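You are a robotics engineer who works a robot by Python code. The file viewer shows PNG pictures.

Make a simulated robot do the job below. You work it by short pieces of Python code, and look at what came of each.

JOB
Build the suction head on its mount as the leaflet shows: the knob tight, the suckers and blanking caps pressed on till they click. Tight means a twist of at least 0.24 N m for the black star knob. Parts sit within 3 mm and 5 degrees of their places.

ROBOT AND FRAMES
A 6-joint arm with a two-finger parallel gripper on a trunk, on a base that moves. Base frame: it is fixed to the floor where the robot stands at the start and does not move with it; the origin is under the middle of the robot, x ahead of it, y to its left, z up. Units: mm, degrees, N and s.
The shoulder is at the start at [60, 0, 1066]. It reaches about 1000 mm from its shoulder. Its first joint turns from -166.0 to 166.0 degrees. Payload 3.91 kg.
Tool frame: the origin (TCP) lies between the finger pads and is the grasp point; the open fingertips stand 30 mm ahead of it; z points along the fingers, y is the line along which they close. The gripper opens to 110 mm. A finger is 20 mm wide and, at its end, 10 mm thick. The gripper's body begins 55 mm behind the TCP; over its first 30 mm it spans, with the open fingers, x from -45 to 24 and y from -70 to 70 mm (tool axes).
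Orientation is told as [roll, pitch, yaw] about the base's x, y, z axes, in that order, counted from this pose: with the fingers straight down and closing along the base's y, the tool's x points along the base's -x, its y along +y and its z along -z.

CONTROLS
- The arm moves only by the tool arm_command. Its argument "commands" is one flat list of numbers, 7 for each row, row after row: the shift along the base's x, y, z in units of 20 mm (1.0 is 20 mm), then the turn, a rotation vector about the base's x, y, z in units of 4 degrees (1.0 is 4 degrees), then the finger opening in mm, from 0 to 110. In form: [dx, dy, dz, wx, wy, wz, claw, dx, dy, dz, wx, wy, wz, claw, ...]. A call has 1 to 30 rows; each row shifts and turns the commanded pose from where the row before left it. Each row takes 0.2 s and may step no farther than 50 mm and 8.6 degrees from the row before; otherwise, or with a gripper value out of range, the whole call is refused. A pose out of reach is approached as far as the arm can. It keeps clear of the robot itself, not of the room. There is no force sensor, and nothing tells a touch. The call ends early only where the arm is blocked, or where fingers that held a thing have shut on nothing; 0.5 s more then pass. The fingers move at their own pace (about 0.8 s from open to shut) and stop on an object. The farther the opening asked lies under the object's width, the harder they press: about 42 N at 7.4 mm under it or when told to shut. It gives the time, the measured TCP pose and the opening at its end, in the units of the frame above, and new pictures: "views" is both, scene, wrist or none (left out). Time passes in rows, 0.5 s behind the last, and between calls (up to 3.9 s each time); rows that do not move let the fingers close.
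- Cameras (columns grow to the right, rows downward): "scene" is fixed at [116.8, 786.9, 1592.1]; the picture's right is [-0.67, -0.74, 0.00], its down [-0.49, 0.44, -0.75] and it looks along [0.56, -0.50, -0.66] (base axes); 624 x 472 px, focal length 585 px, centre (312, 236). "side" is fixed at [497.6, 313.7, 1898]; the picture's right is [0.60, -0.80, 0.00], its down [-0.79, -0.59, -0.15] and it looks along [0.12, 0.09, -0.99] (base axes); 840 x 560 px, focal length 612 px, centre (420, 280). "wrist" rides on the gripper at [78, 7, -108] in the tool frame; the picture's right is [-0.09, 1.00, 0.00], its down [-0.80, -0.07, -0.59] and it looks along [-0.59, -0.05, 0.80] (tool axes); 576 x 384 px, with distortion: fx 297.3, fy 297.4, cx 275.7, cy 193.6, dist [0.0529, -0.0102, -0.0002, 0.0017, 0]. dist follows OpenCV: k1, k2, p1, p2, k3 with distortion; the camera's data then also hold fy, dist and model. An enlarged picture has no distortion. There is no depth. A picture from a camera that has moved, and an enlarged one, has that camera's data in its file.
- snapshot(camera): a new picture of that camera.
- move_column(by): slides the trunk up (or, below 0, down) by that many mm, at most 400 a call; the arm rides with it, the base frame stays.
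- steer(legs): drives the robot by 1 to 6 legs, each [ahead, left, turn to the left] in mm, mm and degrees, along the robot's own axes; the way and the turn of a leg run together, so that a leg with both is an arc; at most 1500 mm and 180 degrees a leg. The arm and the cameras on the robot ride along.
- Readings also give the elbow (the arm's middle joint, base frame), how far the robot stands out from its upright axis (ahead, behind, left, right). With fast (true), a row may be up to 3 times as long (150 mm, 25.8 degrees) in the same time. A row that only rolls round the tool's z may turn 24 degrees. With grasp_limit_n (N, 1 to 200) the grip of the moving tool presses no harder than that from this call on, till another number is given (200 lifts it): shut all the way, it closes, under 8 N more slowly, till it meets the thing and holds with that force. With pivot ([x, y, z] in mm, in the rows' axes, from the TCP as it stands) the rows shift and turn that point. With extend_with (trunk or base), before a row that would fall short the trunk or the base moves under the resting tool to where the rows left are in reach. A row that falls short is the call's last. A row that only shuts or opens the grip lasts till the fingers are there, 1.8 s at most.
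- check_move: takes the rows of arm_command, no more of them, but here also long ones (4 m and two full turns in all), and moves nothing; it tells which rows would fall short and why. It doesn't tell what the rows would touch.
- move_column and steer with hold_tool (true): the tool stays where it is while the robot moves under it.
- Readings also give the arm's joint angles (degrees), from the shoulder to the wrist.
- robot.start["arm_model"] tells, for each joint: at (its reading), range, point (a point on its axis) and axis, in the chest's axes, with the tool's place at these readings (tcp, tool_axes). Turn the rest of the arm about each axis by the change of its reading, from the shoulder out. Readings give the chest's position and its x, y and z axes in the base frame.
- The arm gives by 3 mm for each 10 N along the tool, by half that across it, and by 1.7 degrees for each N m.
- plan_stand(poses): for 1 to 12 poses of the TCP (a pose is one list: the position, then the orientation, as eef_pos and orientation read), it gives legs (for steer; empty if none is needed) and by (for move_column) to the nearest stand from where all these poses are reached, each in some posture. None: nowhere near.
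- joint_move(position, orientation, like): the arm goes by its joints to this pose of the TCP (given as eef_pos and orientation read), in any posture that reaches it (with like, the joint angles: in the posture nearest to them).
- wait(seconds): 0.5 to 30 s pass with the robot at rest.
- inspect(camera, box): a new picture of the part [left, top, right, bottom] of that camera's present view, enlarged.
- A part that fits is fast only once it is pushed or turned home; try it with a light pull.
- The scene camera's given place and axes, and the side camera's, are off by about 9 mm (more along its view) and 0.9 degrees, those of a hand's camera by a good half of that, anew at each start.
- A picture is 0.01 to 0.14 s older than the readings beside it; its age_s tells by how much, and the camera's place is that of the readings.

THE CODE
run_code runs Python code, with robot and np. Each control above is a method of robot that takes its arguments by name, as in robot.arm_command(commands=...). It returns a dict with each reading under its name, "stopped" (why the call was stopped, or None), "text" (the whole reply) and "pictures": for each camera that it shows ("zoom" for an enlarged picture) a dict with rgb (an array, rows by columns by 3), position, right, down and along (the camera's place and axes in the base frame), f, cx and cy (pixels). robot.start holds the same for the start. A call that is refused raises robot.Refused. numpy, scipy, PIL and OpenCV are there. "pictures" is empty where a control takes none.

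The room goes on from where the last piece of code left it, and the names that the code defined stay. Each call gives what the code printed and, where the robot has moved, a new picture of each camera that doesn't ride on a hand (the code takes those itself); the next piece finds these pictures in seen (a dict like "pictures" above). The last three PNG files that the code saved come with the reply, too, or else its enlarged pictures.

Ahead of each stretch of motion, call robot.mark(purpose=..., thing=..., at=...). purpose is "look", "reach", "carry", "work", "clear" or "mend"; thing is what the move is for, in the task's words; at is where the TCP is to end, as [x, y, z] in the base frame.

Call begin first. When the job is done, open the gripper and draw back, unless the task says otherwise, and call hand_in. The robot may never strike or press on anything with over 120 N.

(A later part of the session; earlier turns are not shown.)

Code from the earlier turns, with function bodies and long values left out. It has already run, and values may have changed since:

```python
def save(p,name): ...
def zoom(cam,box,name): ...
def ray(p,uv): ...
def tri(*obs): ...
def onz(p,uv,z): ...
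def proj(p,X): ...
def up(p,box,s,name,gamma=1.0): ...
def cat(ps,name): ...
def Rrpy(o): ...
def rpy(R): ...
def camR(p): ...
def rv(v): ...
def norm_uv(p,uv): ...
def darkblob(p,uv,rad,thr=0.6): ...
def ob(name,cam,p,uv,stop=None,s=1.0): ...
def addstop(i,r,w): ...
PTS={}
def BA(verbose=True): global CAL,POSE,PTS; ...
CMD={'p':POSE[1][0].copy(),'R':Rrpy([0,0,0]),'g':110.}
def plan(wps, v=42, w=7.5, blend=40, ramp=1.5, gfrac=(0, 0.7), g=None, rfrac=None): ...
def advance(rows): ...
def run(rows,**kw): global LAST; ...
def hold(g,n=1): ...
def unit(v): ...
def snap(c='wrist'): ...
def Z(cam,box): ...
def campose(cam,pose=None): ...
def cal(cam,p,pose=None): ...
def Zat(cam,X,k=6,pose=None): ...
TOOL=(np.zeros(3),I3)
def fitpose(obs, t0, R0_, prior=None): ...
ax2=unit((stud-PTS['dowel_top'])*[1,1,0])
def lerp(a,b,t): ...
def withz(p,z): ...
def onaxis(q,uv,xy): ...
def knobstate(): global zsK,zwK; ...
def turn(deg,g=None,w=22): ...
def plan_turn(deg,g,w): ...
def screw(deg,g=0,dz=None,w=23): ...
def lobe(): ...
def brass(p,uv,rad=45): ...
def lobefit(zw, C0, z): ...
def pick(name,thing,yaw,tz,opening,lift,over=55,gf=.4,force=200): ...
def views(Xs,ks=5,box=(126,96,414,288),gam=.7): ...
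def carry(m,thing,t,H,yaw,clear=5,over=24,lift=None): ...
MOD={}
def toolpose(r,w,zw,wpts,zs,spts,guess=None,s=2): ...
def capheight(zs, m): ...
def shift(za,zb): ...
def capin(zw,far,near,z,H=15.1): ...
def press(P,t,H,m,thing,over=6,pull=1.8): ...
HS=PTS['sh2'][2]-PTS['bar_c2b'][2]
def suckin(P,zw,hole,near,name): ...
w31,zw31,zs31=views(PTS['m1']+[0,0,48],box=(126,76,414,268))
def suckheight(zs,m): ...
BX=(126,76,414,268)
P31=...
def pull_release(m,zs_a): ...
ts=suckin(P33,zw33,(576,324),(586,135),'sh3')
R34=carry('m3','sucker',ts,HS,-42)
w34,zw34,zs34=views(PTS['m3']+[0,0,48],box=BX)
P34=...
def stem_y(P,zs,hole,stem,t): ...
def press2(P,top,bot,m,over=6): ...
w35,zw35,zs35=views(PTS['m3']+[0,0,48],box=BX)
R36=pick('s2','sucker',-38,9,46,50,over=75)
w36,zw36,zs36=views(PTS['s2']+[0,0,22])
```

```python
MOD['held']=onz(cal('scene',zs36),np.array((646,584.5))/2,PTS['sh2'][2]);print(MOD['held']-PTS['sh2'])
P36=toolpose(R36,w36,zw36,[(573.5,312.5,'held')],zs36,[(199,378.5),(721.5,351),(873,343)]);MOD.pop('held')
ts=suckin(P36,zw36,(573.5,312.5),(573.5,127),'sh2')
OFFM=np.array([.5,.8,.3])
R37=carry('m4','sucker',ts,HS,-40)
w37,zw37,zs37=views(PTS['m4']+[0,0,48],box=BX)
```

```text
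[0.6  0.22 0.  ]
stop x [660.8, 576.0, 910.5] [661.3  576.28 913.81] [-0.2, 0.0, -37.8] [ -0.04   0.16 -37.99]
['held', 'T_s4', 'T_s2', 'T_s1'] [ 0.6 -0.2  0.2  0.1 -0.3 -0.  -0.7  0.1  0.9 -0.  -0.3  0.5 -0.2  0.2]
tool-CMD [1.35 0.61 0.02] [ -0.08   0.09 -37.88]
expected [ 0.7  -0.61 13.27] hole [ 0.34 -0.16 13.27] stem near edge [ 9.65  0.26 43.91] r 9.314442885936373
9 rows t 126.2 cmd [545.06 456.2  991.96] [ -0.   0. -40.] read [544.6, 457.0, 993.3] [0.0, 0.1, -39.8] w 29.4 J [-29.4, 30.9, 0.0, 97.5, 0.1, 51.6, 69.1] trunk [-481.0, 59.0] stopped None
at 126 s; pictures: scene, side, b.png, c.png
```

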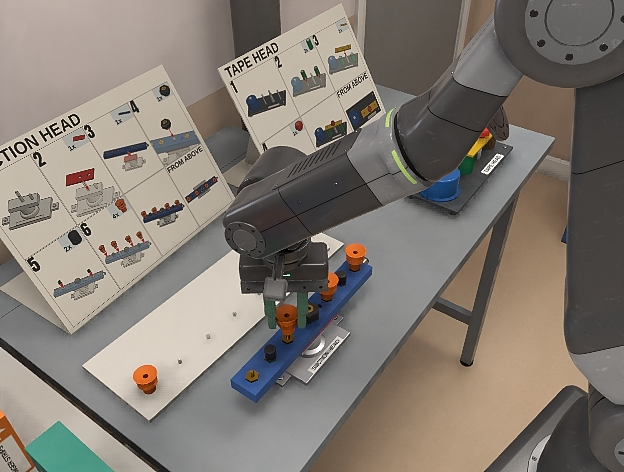

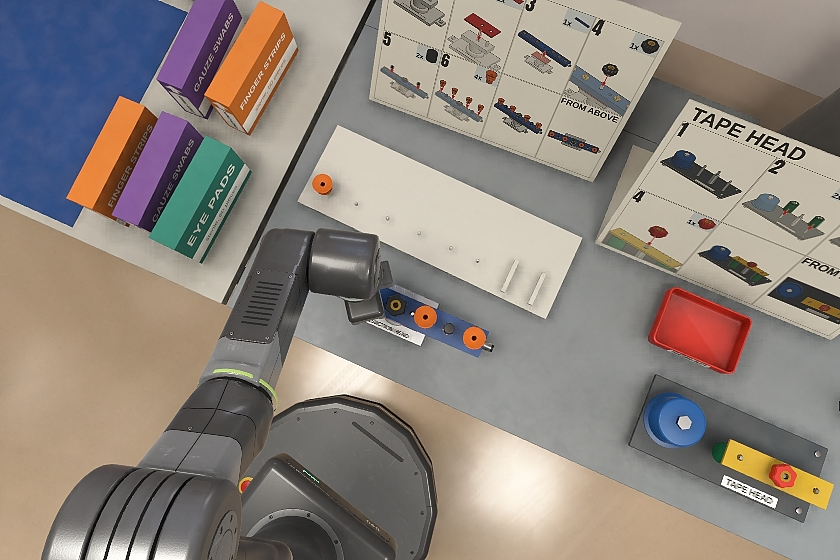

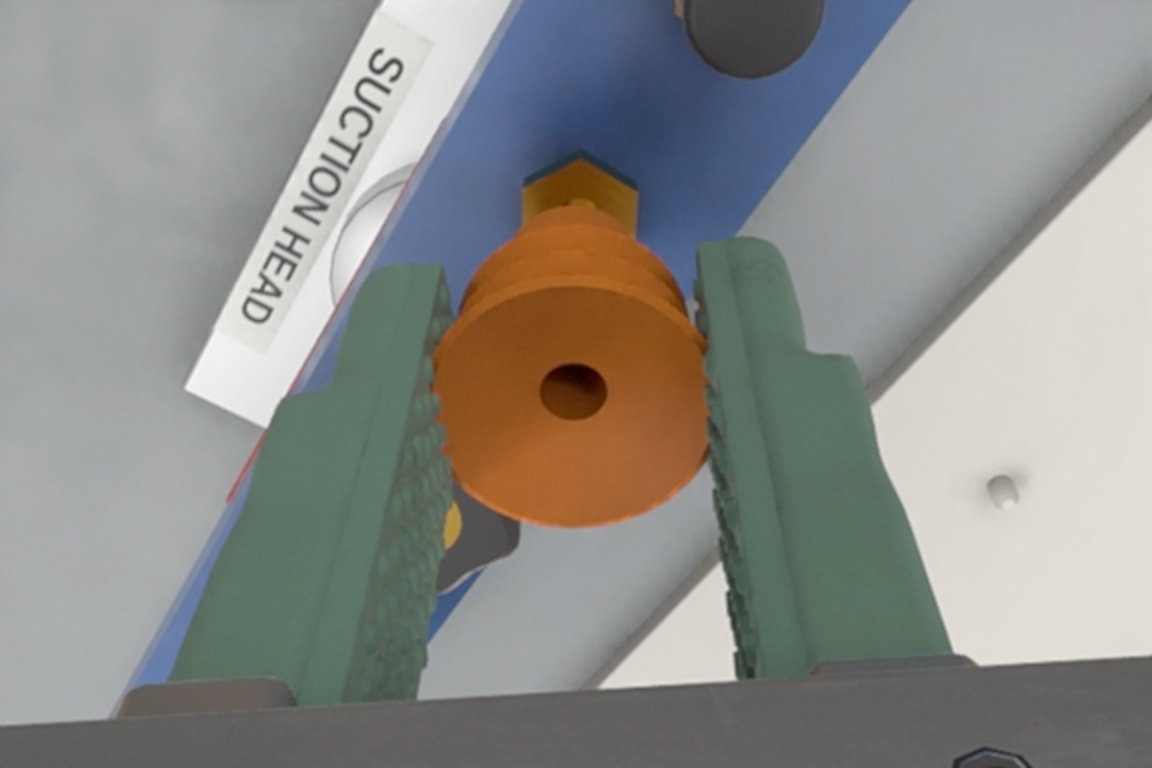

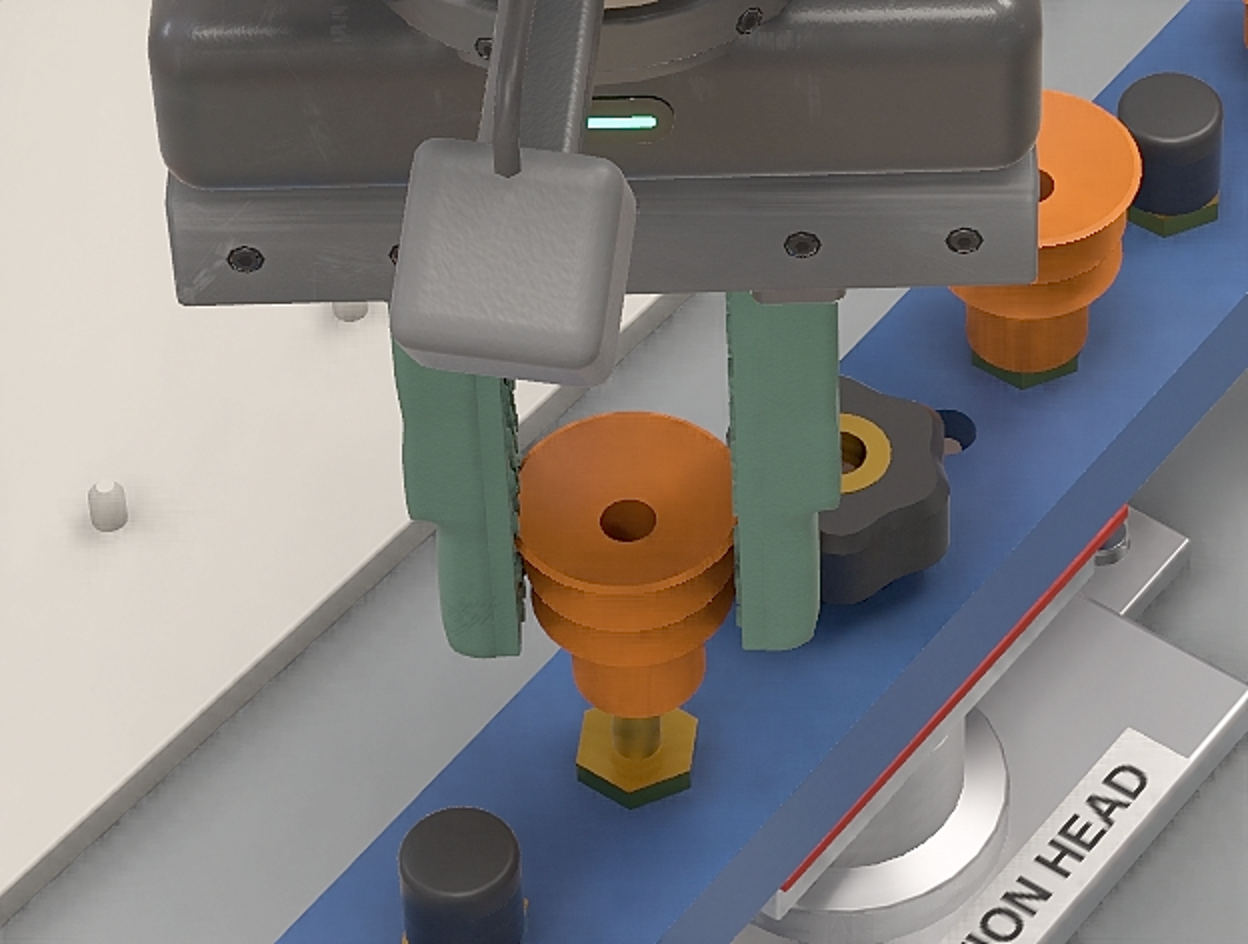

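```python
P37=toolpose(R37,w37,zw37,[(582,158,'h'),(522.5,188,'h'),(638,192,'h'),(582,148.5,'l')],zs37,[(245.5,259),(802,244.5),(964.5,240.5)])
hh,ss=stem_y(P37,zs37,(628,521),(639.5,667),ts)
by=(ss[1]-.1+0.26-1.02)/2;print(by)
zh=press2(P37,ts,np.array([ts[0],by,ts[2]+HS]),'m4')
w38,zw38,zs38=views(PTS['m4']+[0,0,48],box=BX);suckheight(zs38,'m4')
```

```text
stop x [544.6, 457.0, 993.3] [545.72 455.71 993.67] [0.0, 0.1, -39.8] [ -0.01   0.09 -39.77]
['m4h3', 'm4h4', 'm4h2', 'm4l3', 'T_s4', 'T_s2', 'T_s1'] [ 0.3 -0.   1.3 -0.1  0.4 -0.3  0.4 -0.8 -1.3 -0.1 -0.1  0.5 -0.7  0.6  0.1  0.3  1.   2.3 -0.6  0.6]
tool-CMD [0.22 0.44 2.56] [  0.17   0.17 -39.73]
scene: hole, stem in tool [array([ 0.34, -0.32, 13.07]), array([ 0.34, -0.9 , 43.84])]
-0.882100339646611
bottom - nipple [-0.76 -0.73  7.26] turn [ 0.8  -0.89  0.  ]
7 rows t 127.6 cmd [545.14 456.32 969.7 ] [  1.18  -0.17 -40.  ] read [545.3, 457.0, 978.3] [0.9, 0.3, -40.3] w 29.4 J [-29.3, 32.4, 0.0, 98.4, 0.7, 48.5, 69.1] trunk [-481.0, 59.0] stopped None
sucker off axis [-0.13 -0.18] bottom over hex 0.31
at 128 s; pictures: scene, side, b.png, c.png
```

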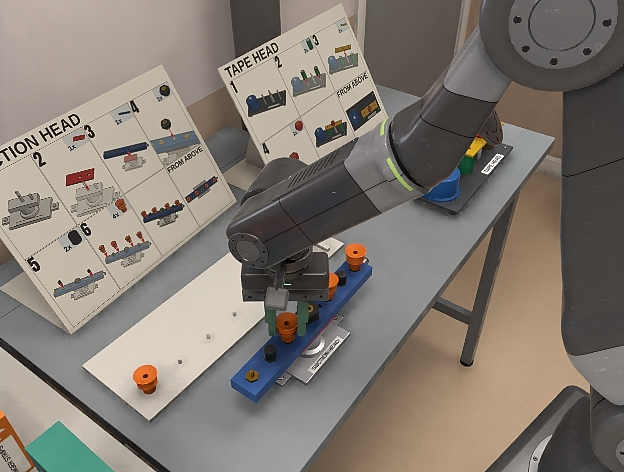

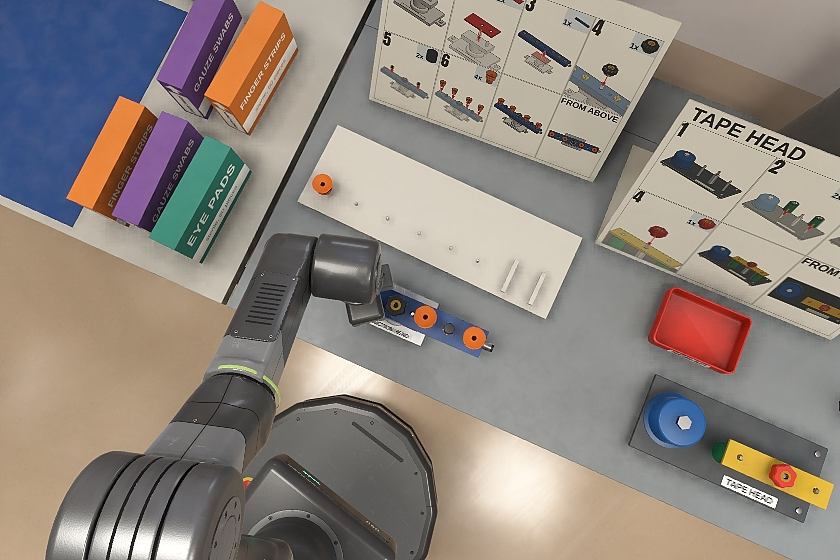

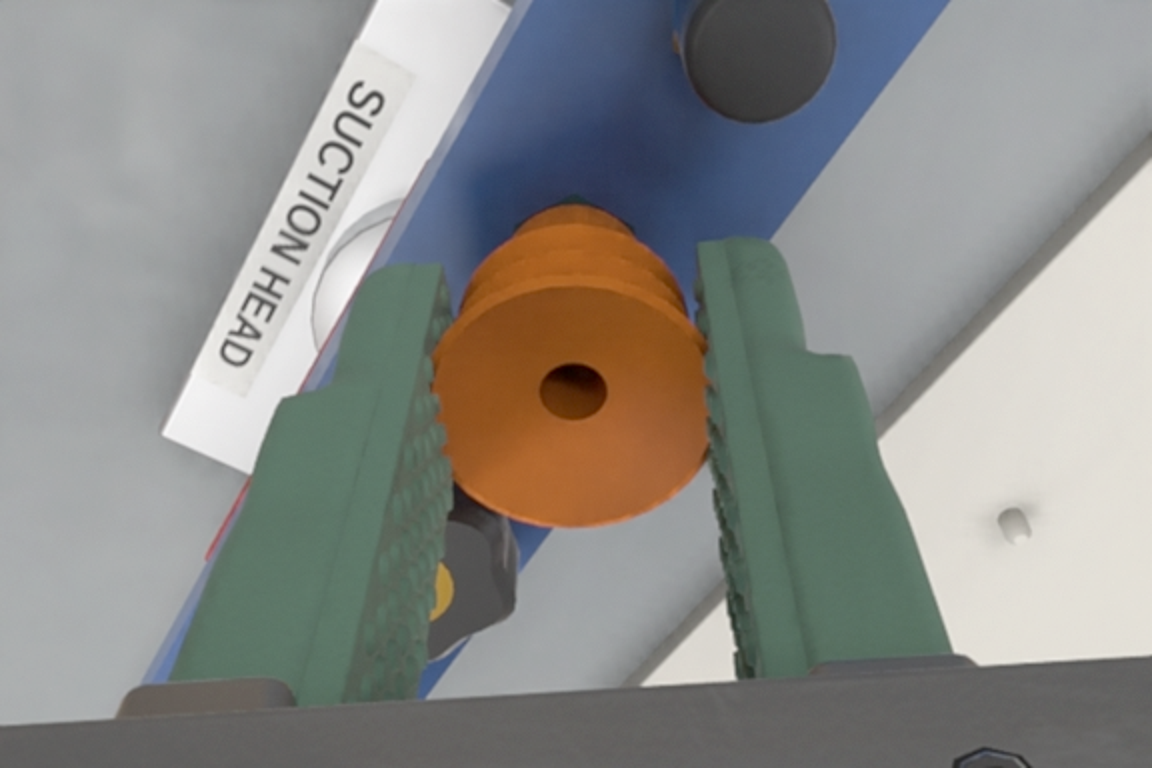

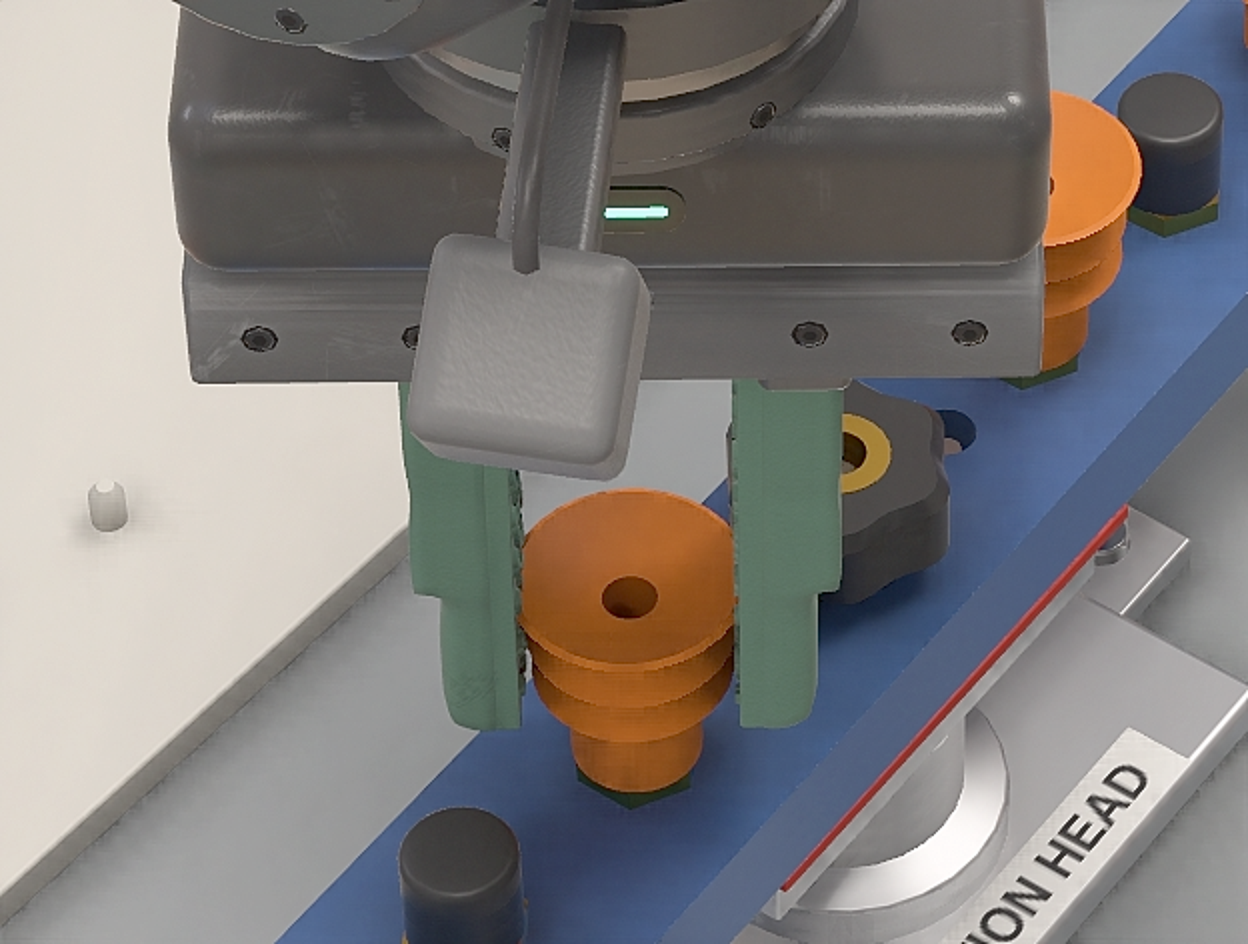

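```python
zh=977.5
pull_release('m4',zs38)
OFFB=np.array([.8,.6,0])
R39=pick('s1','sucker',-36,9,46,50,over=75)
w39,zw39,zs39=views(PTS['s1']+[0,0,22])
```

```text
sucker off axis [-0.13 -0.18] bottom over hex 0.31
4 rows t 128.5 cmd [545.14 456.32 979.2 ] [  1.18  -0.17 -40.  ] read [545.4, 457.0, 978.3] [0.9, 0.3, -40.3] w 29.4 J [-29.4, 32.1, 0.0, 98.6, 0.6, 48.5, 69.2] trunk [-481.0, 59.0] stopped None
sucker off axis [-0.13 -0.18] bottom over hex 0.25
hand rose by [-0.01, -0.01, -0.03]
1 rows t 129.4 cmd [545.14 456.32 979.2 ] [  1.18  -0.17 -40.  ] read [545.7, 456.2, 979.0] [1.2, -0.2, -40.0] w 45.7 J [-29.3, 31.9, 0.0, 98.7, 0.5, 48.2, 69.0] trunk [-481.0, 59.0] stopped None
sucker off axis [-0.12 -0.16] bottom over hex 0.35
hand rose by [1.49, 1.51, 1.5]
13 rows t 133.2 cmd [648.67 634.26 911.85] [  0.   0. -36.] read [649.9, 634.6, 911.0] [-0.3, 0.0, -35.9] w 29.4 J [-39.3, 55.5, 0.0, 66.5, 0.1, 58.2, 75.1] trunk [-481.0, 59.0] stopped None
at 133 s; pictures: scene, side, a.png, b.png, c.png
```

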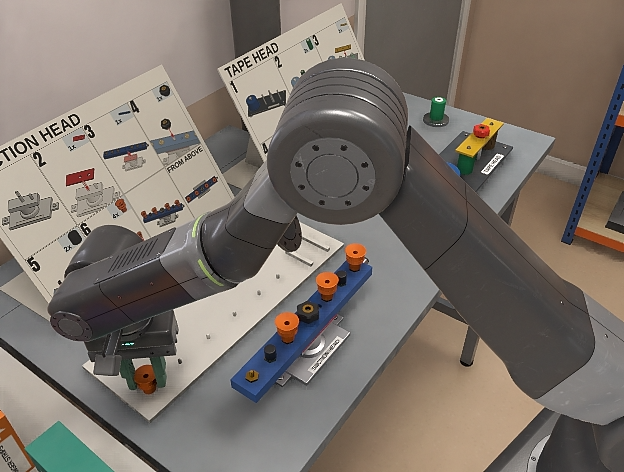

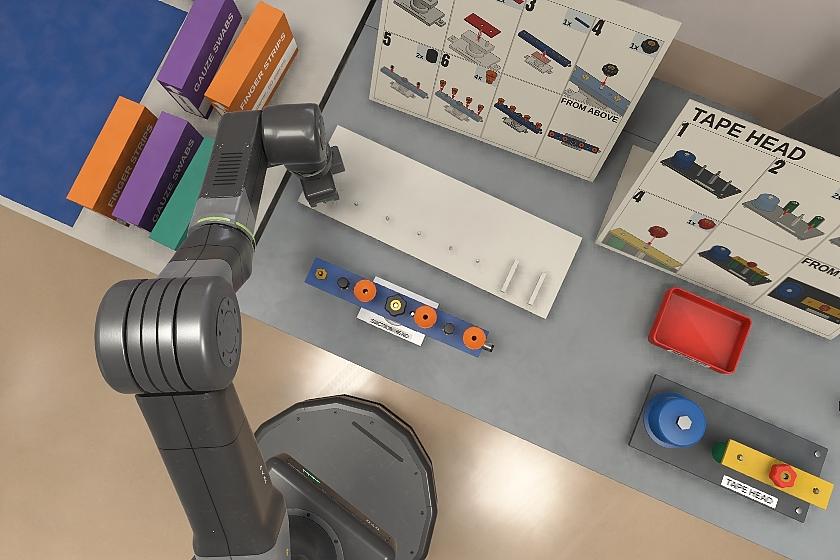

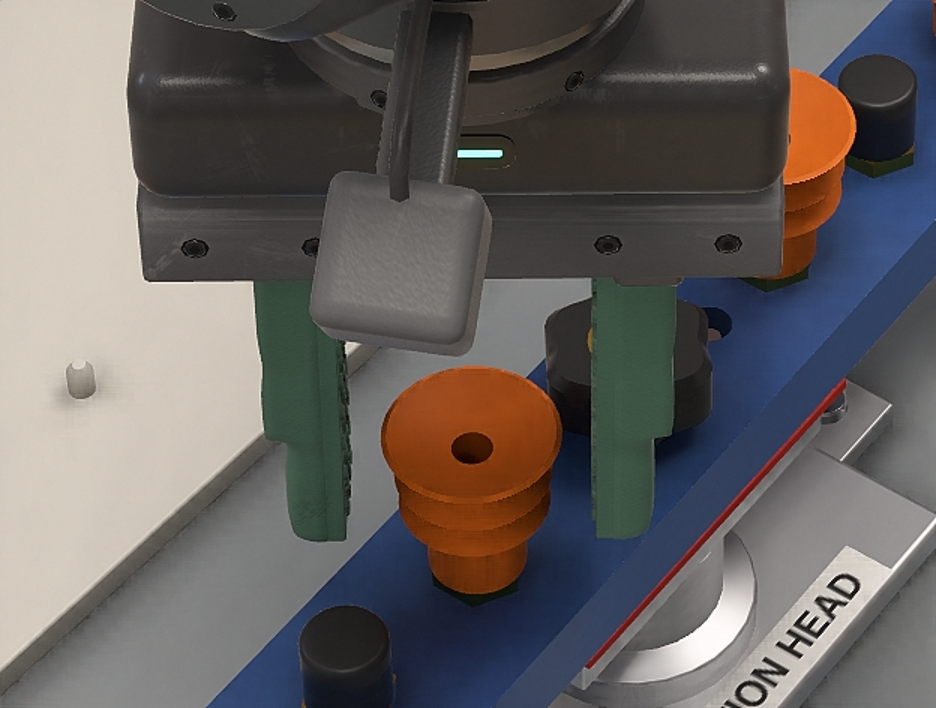

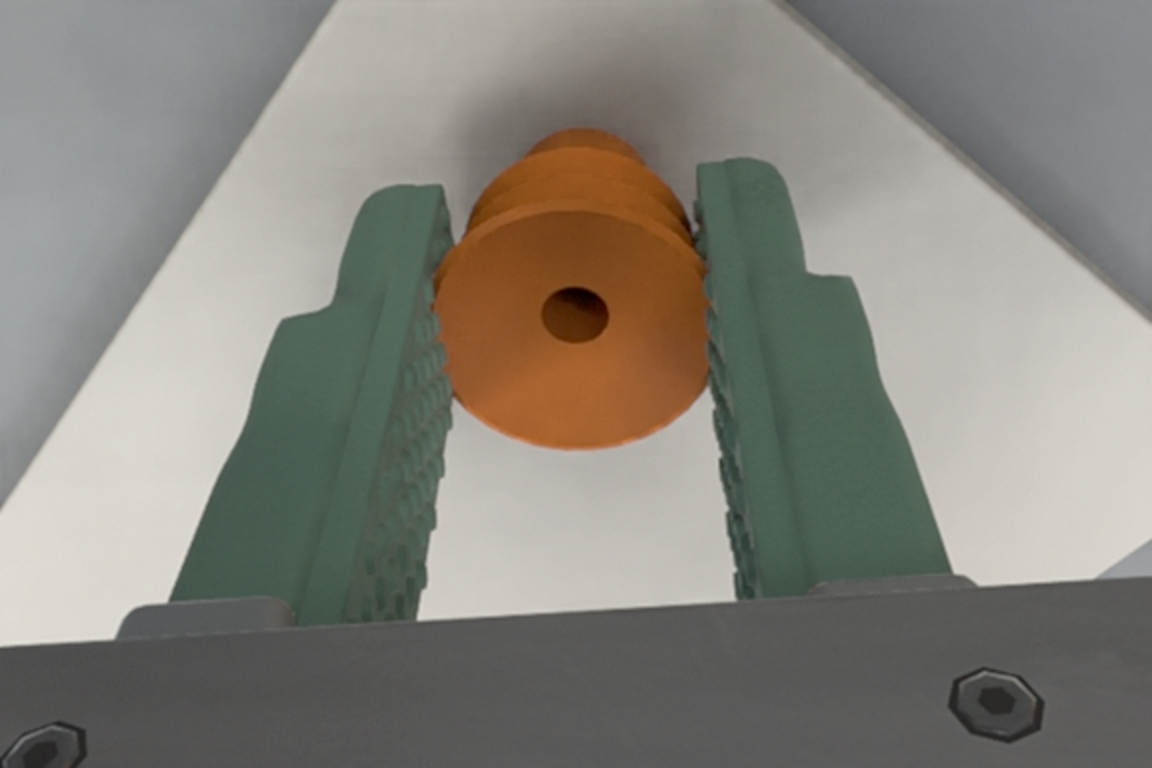

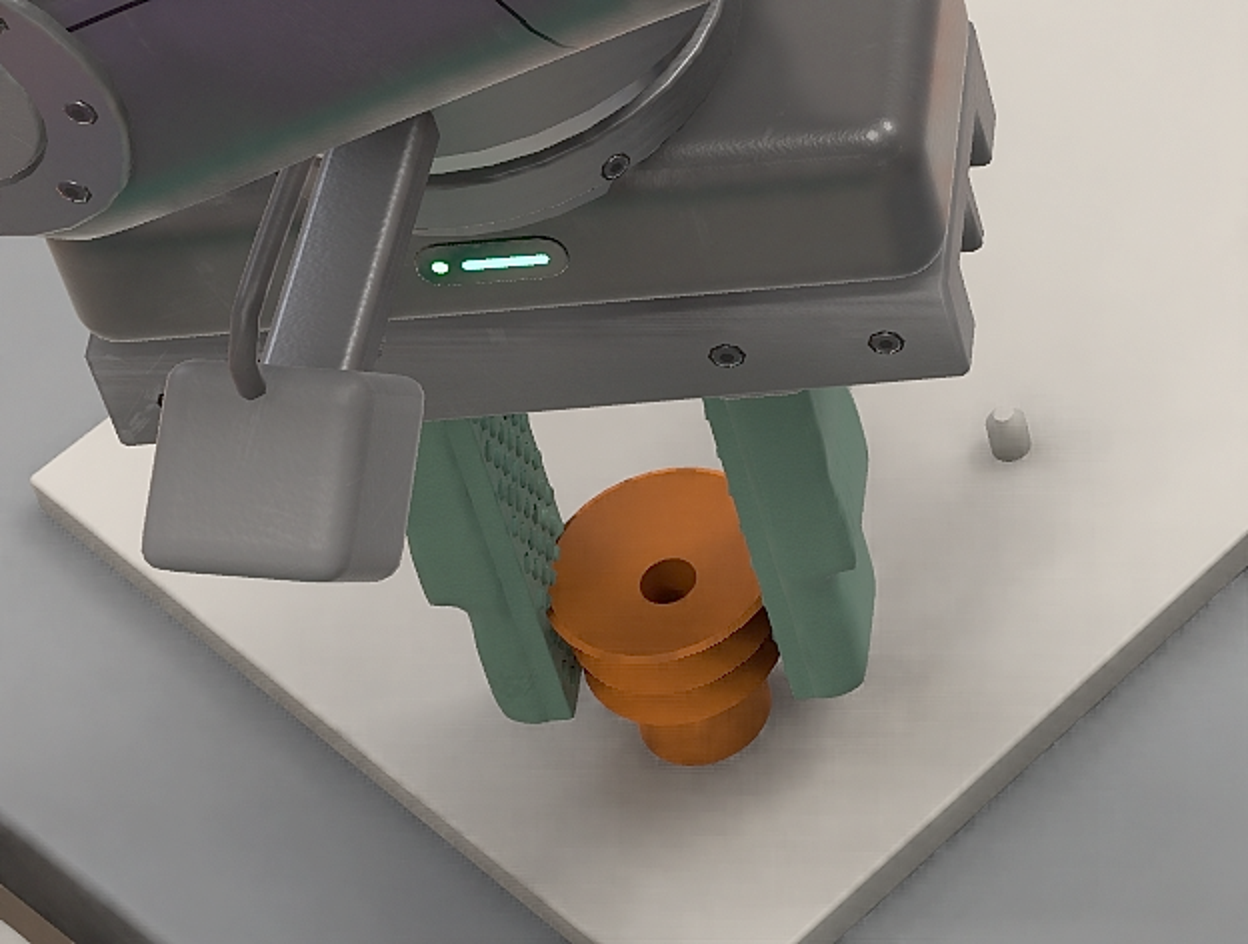

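```python
MOD['held']=onz(cal('scene',zs39),np.array((668,581))/2,PTS['sh1'][2]);print(MOD['held']-PTS['sh1'])
P39=toolpose(R39,w39,zw39,[(575,315,'held')],zs39,[(727,355.5),(886,343)]);MOD.pop('held')
ts=suckin(P39,zw39,(575,315),(584,128),'sh1')
R40=carry('m6','sucker',ts,HS,-36)
w40,zw40,zs40=views(PTS['m6']+[0,0,48],box=BX)
```

```text
[-0.2  -0.43 -0.  ]
stop x [649.9, 634.6, 911.0] [650.68 635.06 912.34] [-0.3, 0.0, -35.9] [ -0.24   0.14 -35.9 ]
['held', 'T_s2', 'T_s1'] [ 0.  -0.3  0.   0.4 -0.2 -0.1 -0.7 -0.8 -0.1  0.2  0.1  0.1]
tool-CMD [ 0.92 -0.18 -0.27] [ -0.26   0.09 -35.89]
expected [ 0.54  0.51 12.61] hole [ 0.4   0.03 12.61] stem near edge [ 9.69  1.66 43.25] r 9.283312187432927
9 rows t 135.5 cmd [526.56 533.54 991.29] [  0.   0. -36.] read [526.9, 534.1, 990.4] [-0.3, 0.0, -35.9] w 29.4 J [-39.3, 32.7, 0.0, 94.6, 0.1, 52.9, 75.2] trunk [-481.0, 59.0] stopped None
at 135 s; pictures: scene, side, b.png, c.png
```

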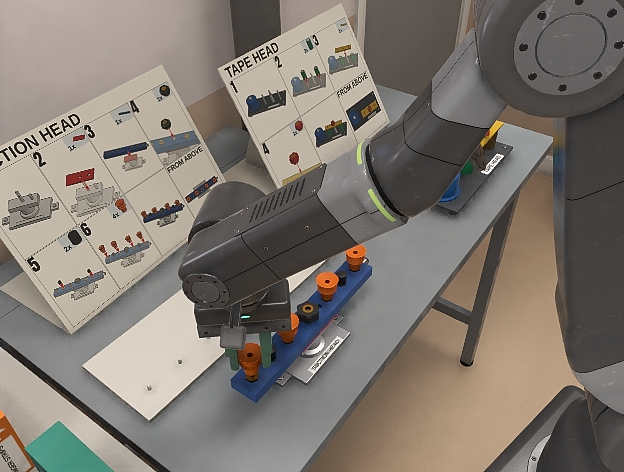

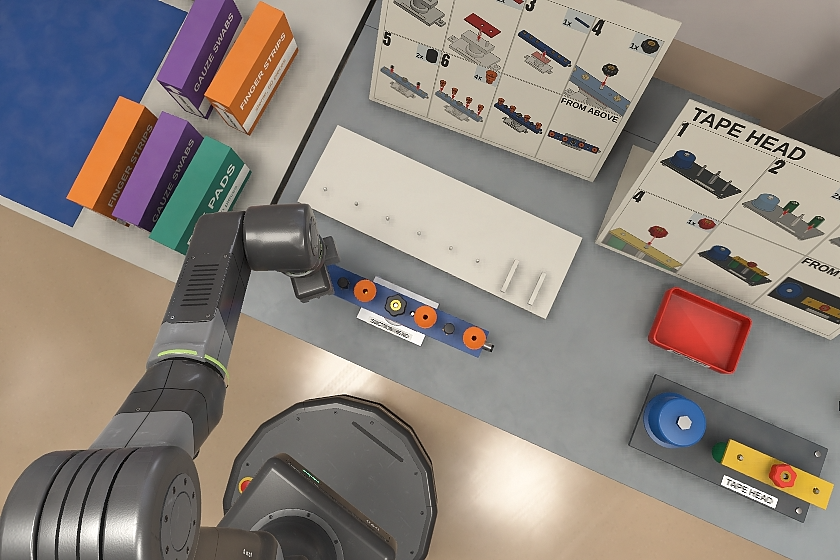

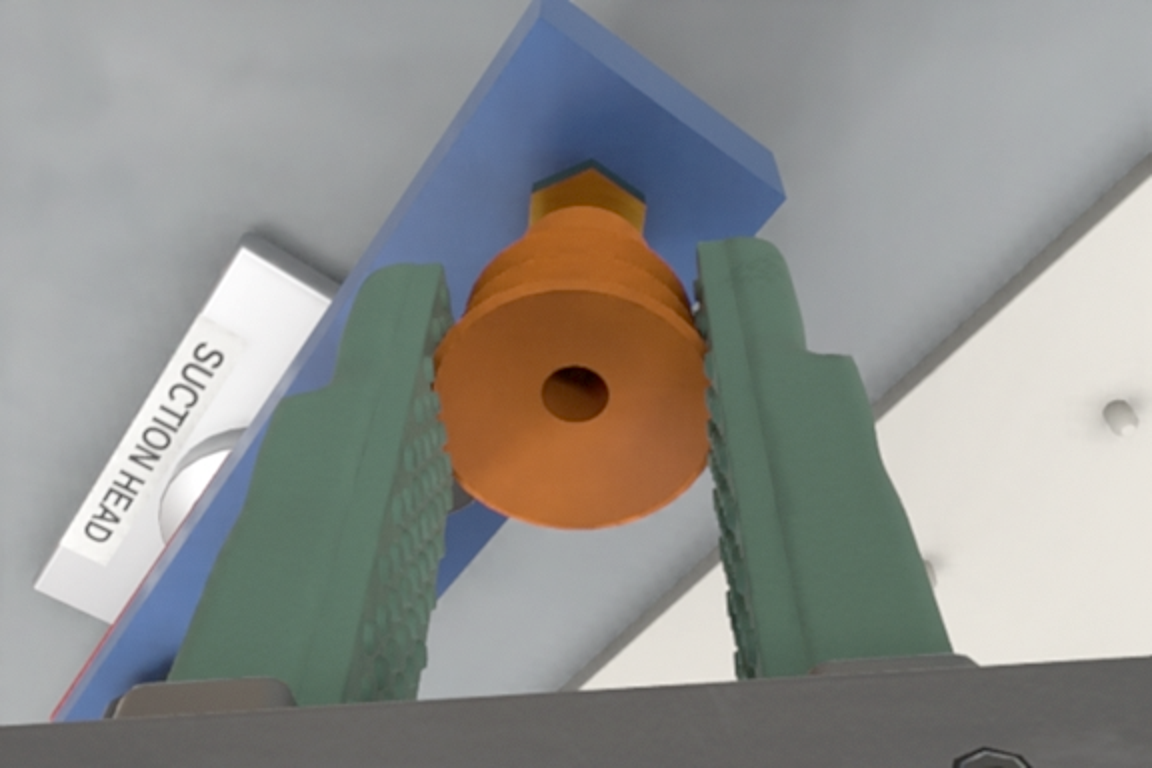

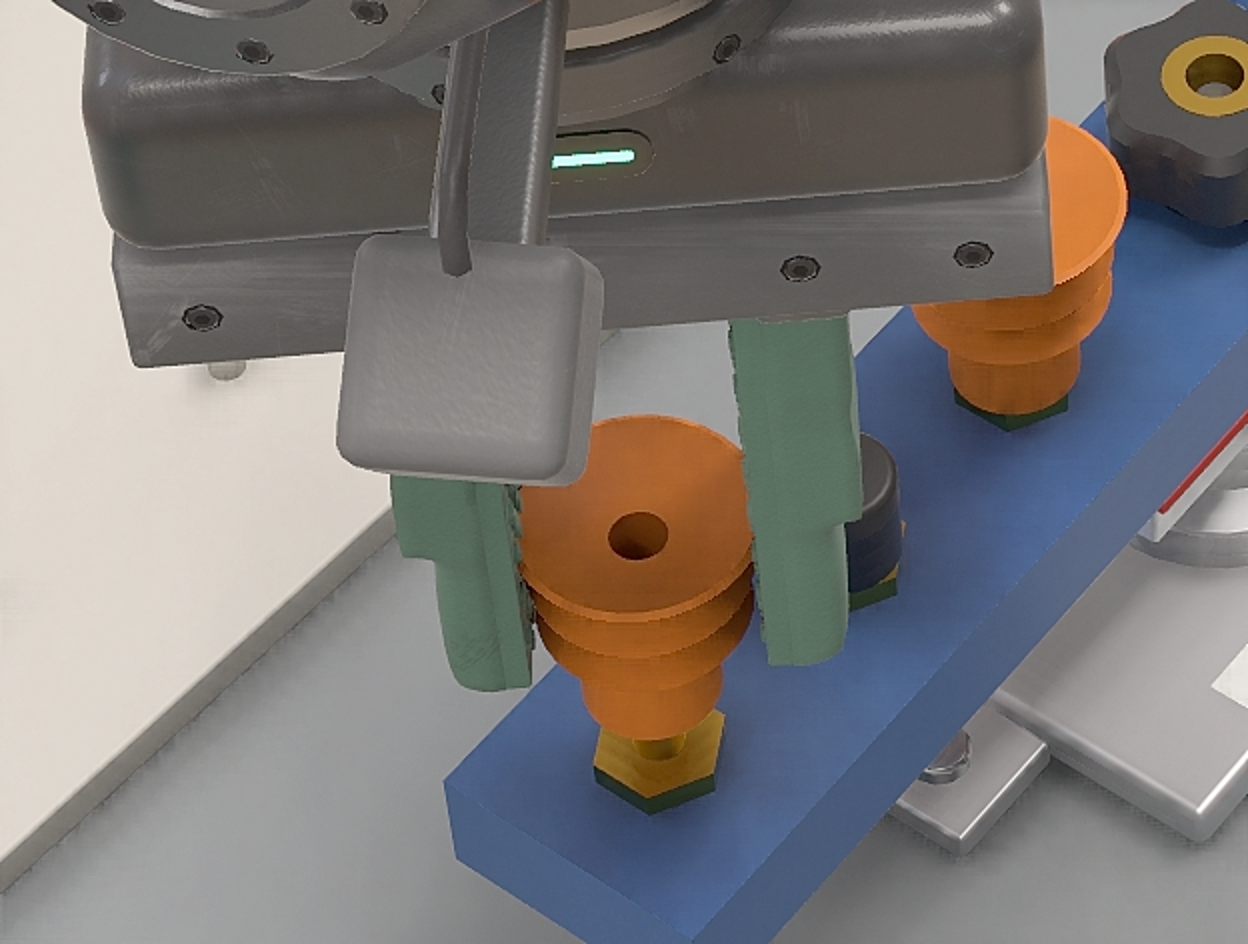

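```python
P40=toolpose(R40,w40,zw40,[(592.5,168,'h'),(531,194,'h'),(646,205,'h'),(593,158,'l'),(786,197,'c')],zs40,[(202.5,318),(800.5,268.5),(973.5,254.5)])
hh,ss=stem_y(P40,zs40,(638,536),(652,683),ts)
by=(ss[1]-.1+1.66-1.02)/2;print(by)
zh=press2(P40,ts,np.array([ts[0],by,ts[2]+HS]),'m6')
w41,zw41,zs41=views(PTS['m6']+[0,0,48],box=BX);suckheight(zs41,'m6')
```

```text
stop x [526.9, 534.1, 990.4] [527.24 532.95 992.28] [-0.3, 0.0, -35.9] [ -0.21   0.08 -35.88]
['m6h3', 'm6h4', 'm6h2', 'm6l3', 'c3', 'T_s4', 'T_s2', 'T_s1'] [-0.  -0.6  0.2 -0.5  0.5 -0.1 -0.3 -1.2 -0.1  2.2 -0.1 -0.3  0.2  0.2 -0.2  0.3 -0.7  0.5  0.2  0.3 -0.  -0.2]
tool-CMD [-0.18  0.49  0.23] [ -0.24   0.05 -35.91]
scene: hole, stem in tool [array([ 0.4 ,  0.16, 12.8 ]), array([ 0.4 ,  0.85, 44.03])]
0.6967553992884317
bottom - nipple [-0.42  0.11  4.93] turn [-0.84  0.55  0.  ]
7 rows t 137.1 cmd [527.4  534.07 971.37] [ -1.    -0.05 -36.  ] read [527.1, 533.4, 978.7] [-1.1, 0.1, -35.8] w 29.4 J [-39.3, 34.7, 0.0, 94.4, -0.1, 52.1, 75.3] trunk [-481.0, 59.0] stopped None
sucker off axis [-0.03 -0.05] bottom over hex 0.29
at 137 s; pictures: scene, side, b.png, c.png
```

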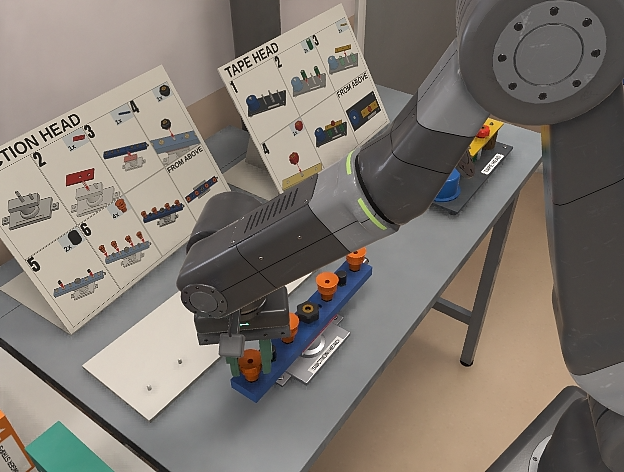

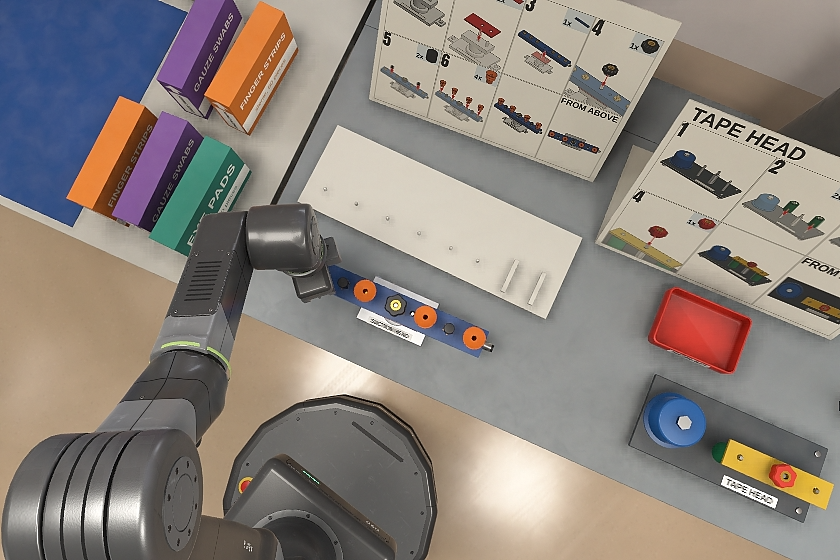

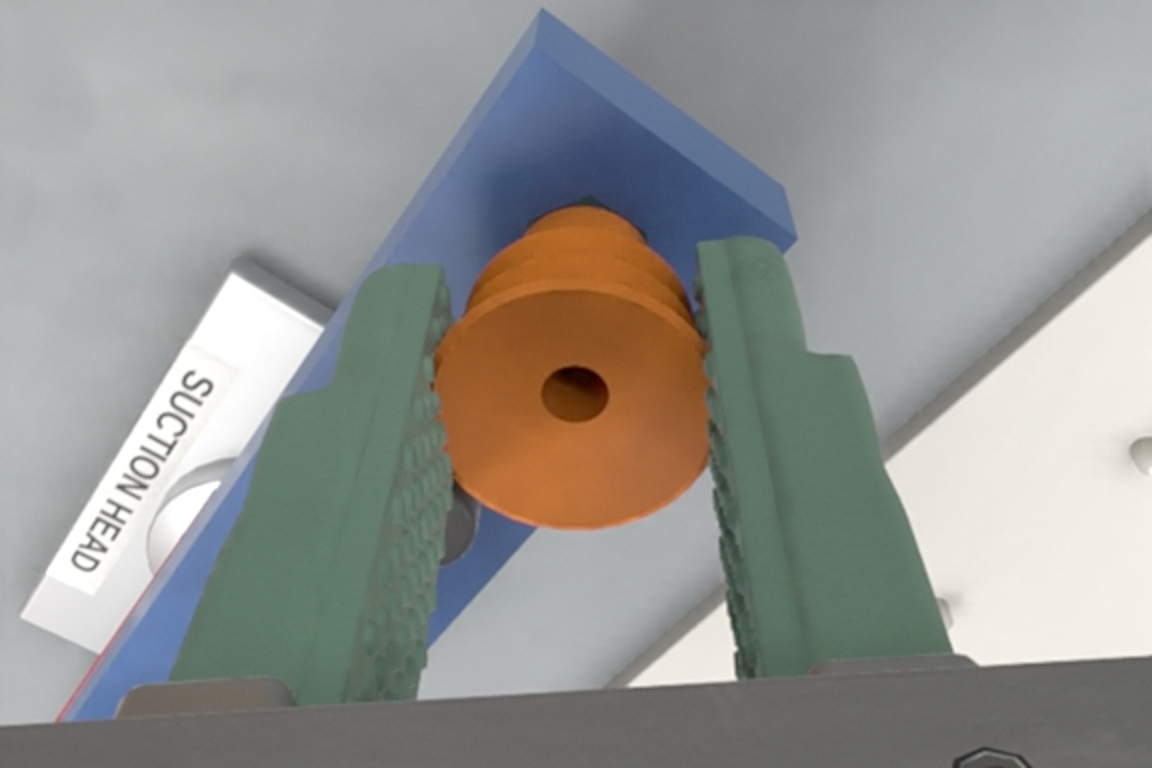

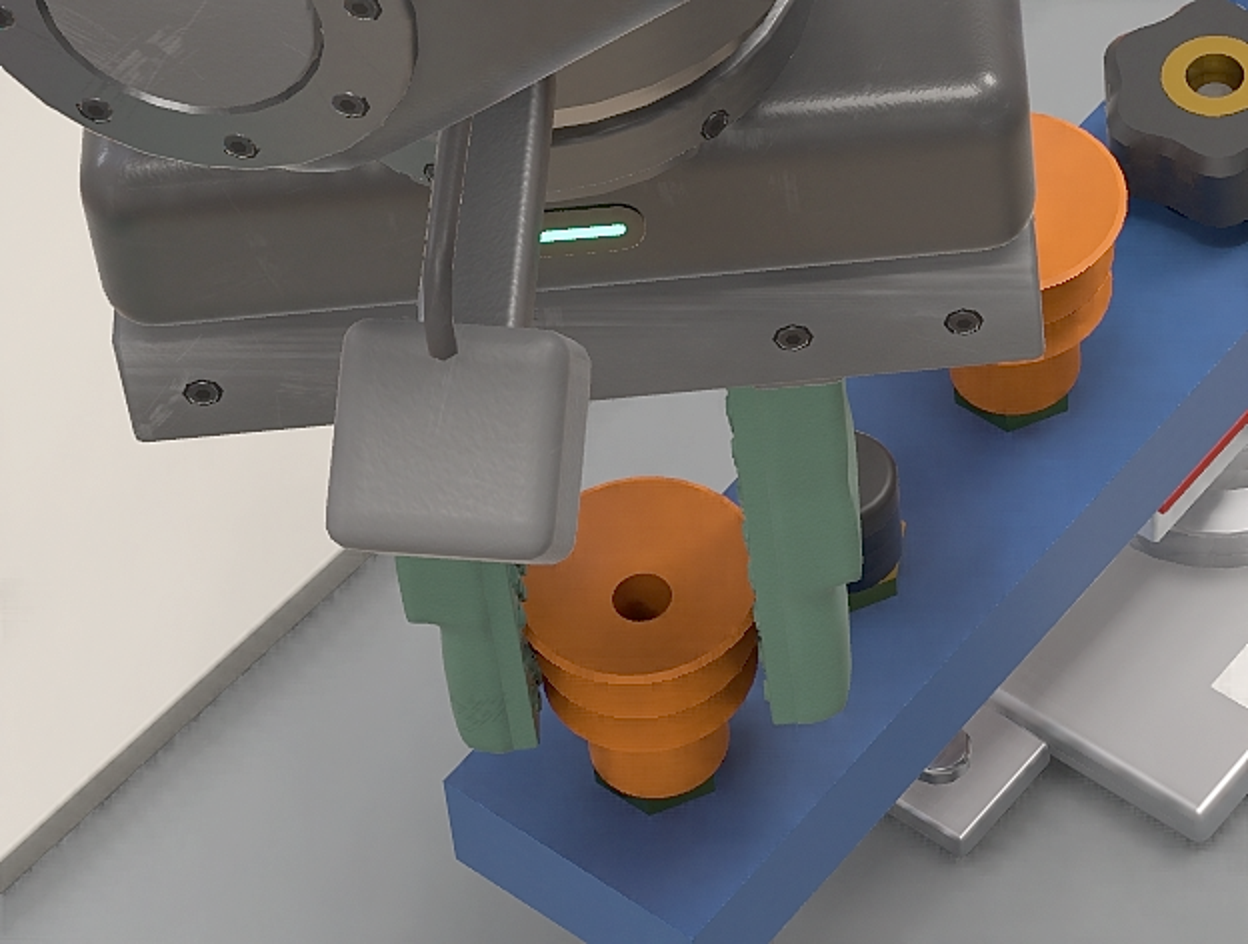

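```python
pull_release('m6',zs41)
pe=CMD['p']+[0,10,150]
robot.mark(purpose='clear',thing='suction head',at=pe.round(1).tolist())
run(plan([(CMD['p']+[0,0,50],None),(pe,Rrpy([0,0,-36]))],v=36,g=90,gfrac=(.55,1)))
zf=Zat('scene',PTS['stud_top']+ax2*15,2.6);up(zf,(0,0,624,472),2,'b.png')
zg=Zat('side',PTS['stud_top'],3.5);up(zg,(0,0,840,560),1.5,'c.png')
for m in('m1','m3','m4','m6'): suckheight(Zat('scene',PTS[m]+[0,0,20],5),m)
for m in('m2','m5'): capheight(Zat('scene',PTS[m],5),m)
zk=Zat('scene',PTS['stud_top'],6);q=cal('scene',zk);uv,sz=brass(zk,proj(q,PTS['stud_top']+[0,0,5]),42);print(onaxis(q,uv,PTS['stud_top'][:2])-PTS['stud_top'])
```

```text
sucker off axis [-0.03 -0.05] bottom over hex 0.29
4 rows t 138.1 cmd [527.4  534.07 979.07] [ -1.    -0.05 -36.  ] read [527.1, 533.4, 978.7] [-1.2, 0.2, -35.8] w 29.4 J [-39.3, 34.4, 0.0, 94.5, -0.1, 52.2, 75.2] trunk [-481.0, 59.0] stopped None
sucker off axis [-0.02 -0.03] bottom over hex 0.33
hand rose by [0.26, 0.06, 0.05]
1 rows t 138.9 cmd [527.4  534.07 979.07] [ -1.    -0.05 -36.  ] read [528.0, 533.5, 980.0] [-1.2, 0.2, -35.8] w 45.6 J [-39.1, 34.4, 0.0, 94.3, -0.1, 52.4, 75.1] trunk [-481.0, 59.0] stopped None
sucker off axis [-0.01 -0.01] bottom over hex 0.33
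hand rose by [4.44, 4.45, 4.5]
6 rows t 140.9 cmd [ 527.4   544.07 1129.07] [ -0.   0. -36.] read [528.1, 544.3, 1128.7] [-0.3, 0.0, -35.9] w 90.0 J [-40.2, 22.9, 0.0, 83.0, -0.1, 74.4, 76.1] trunk [-481.0, 59.0] stopped None
sucker off axis [-0.05 -0.05] bottom over hex 0.25
sucker off axis [-0.06 -0.06] bottom over hex 0.29
sucker off axis [-0.12 -0.16] bottom over hex 0.4
sucker off axis [-0.02 -0.03] bottom over hex 0.33
cap bottom, top over hex [np.float64(-0.32), np.float64(15.18)]
cap bottom, top over hex [np.float64(-1.04), np.float64(15.32)]
[0.01 0.01 4.83]
at 141 s; pictures: scene, side, a.png, b.png, c.png
```

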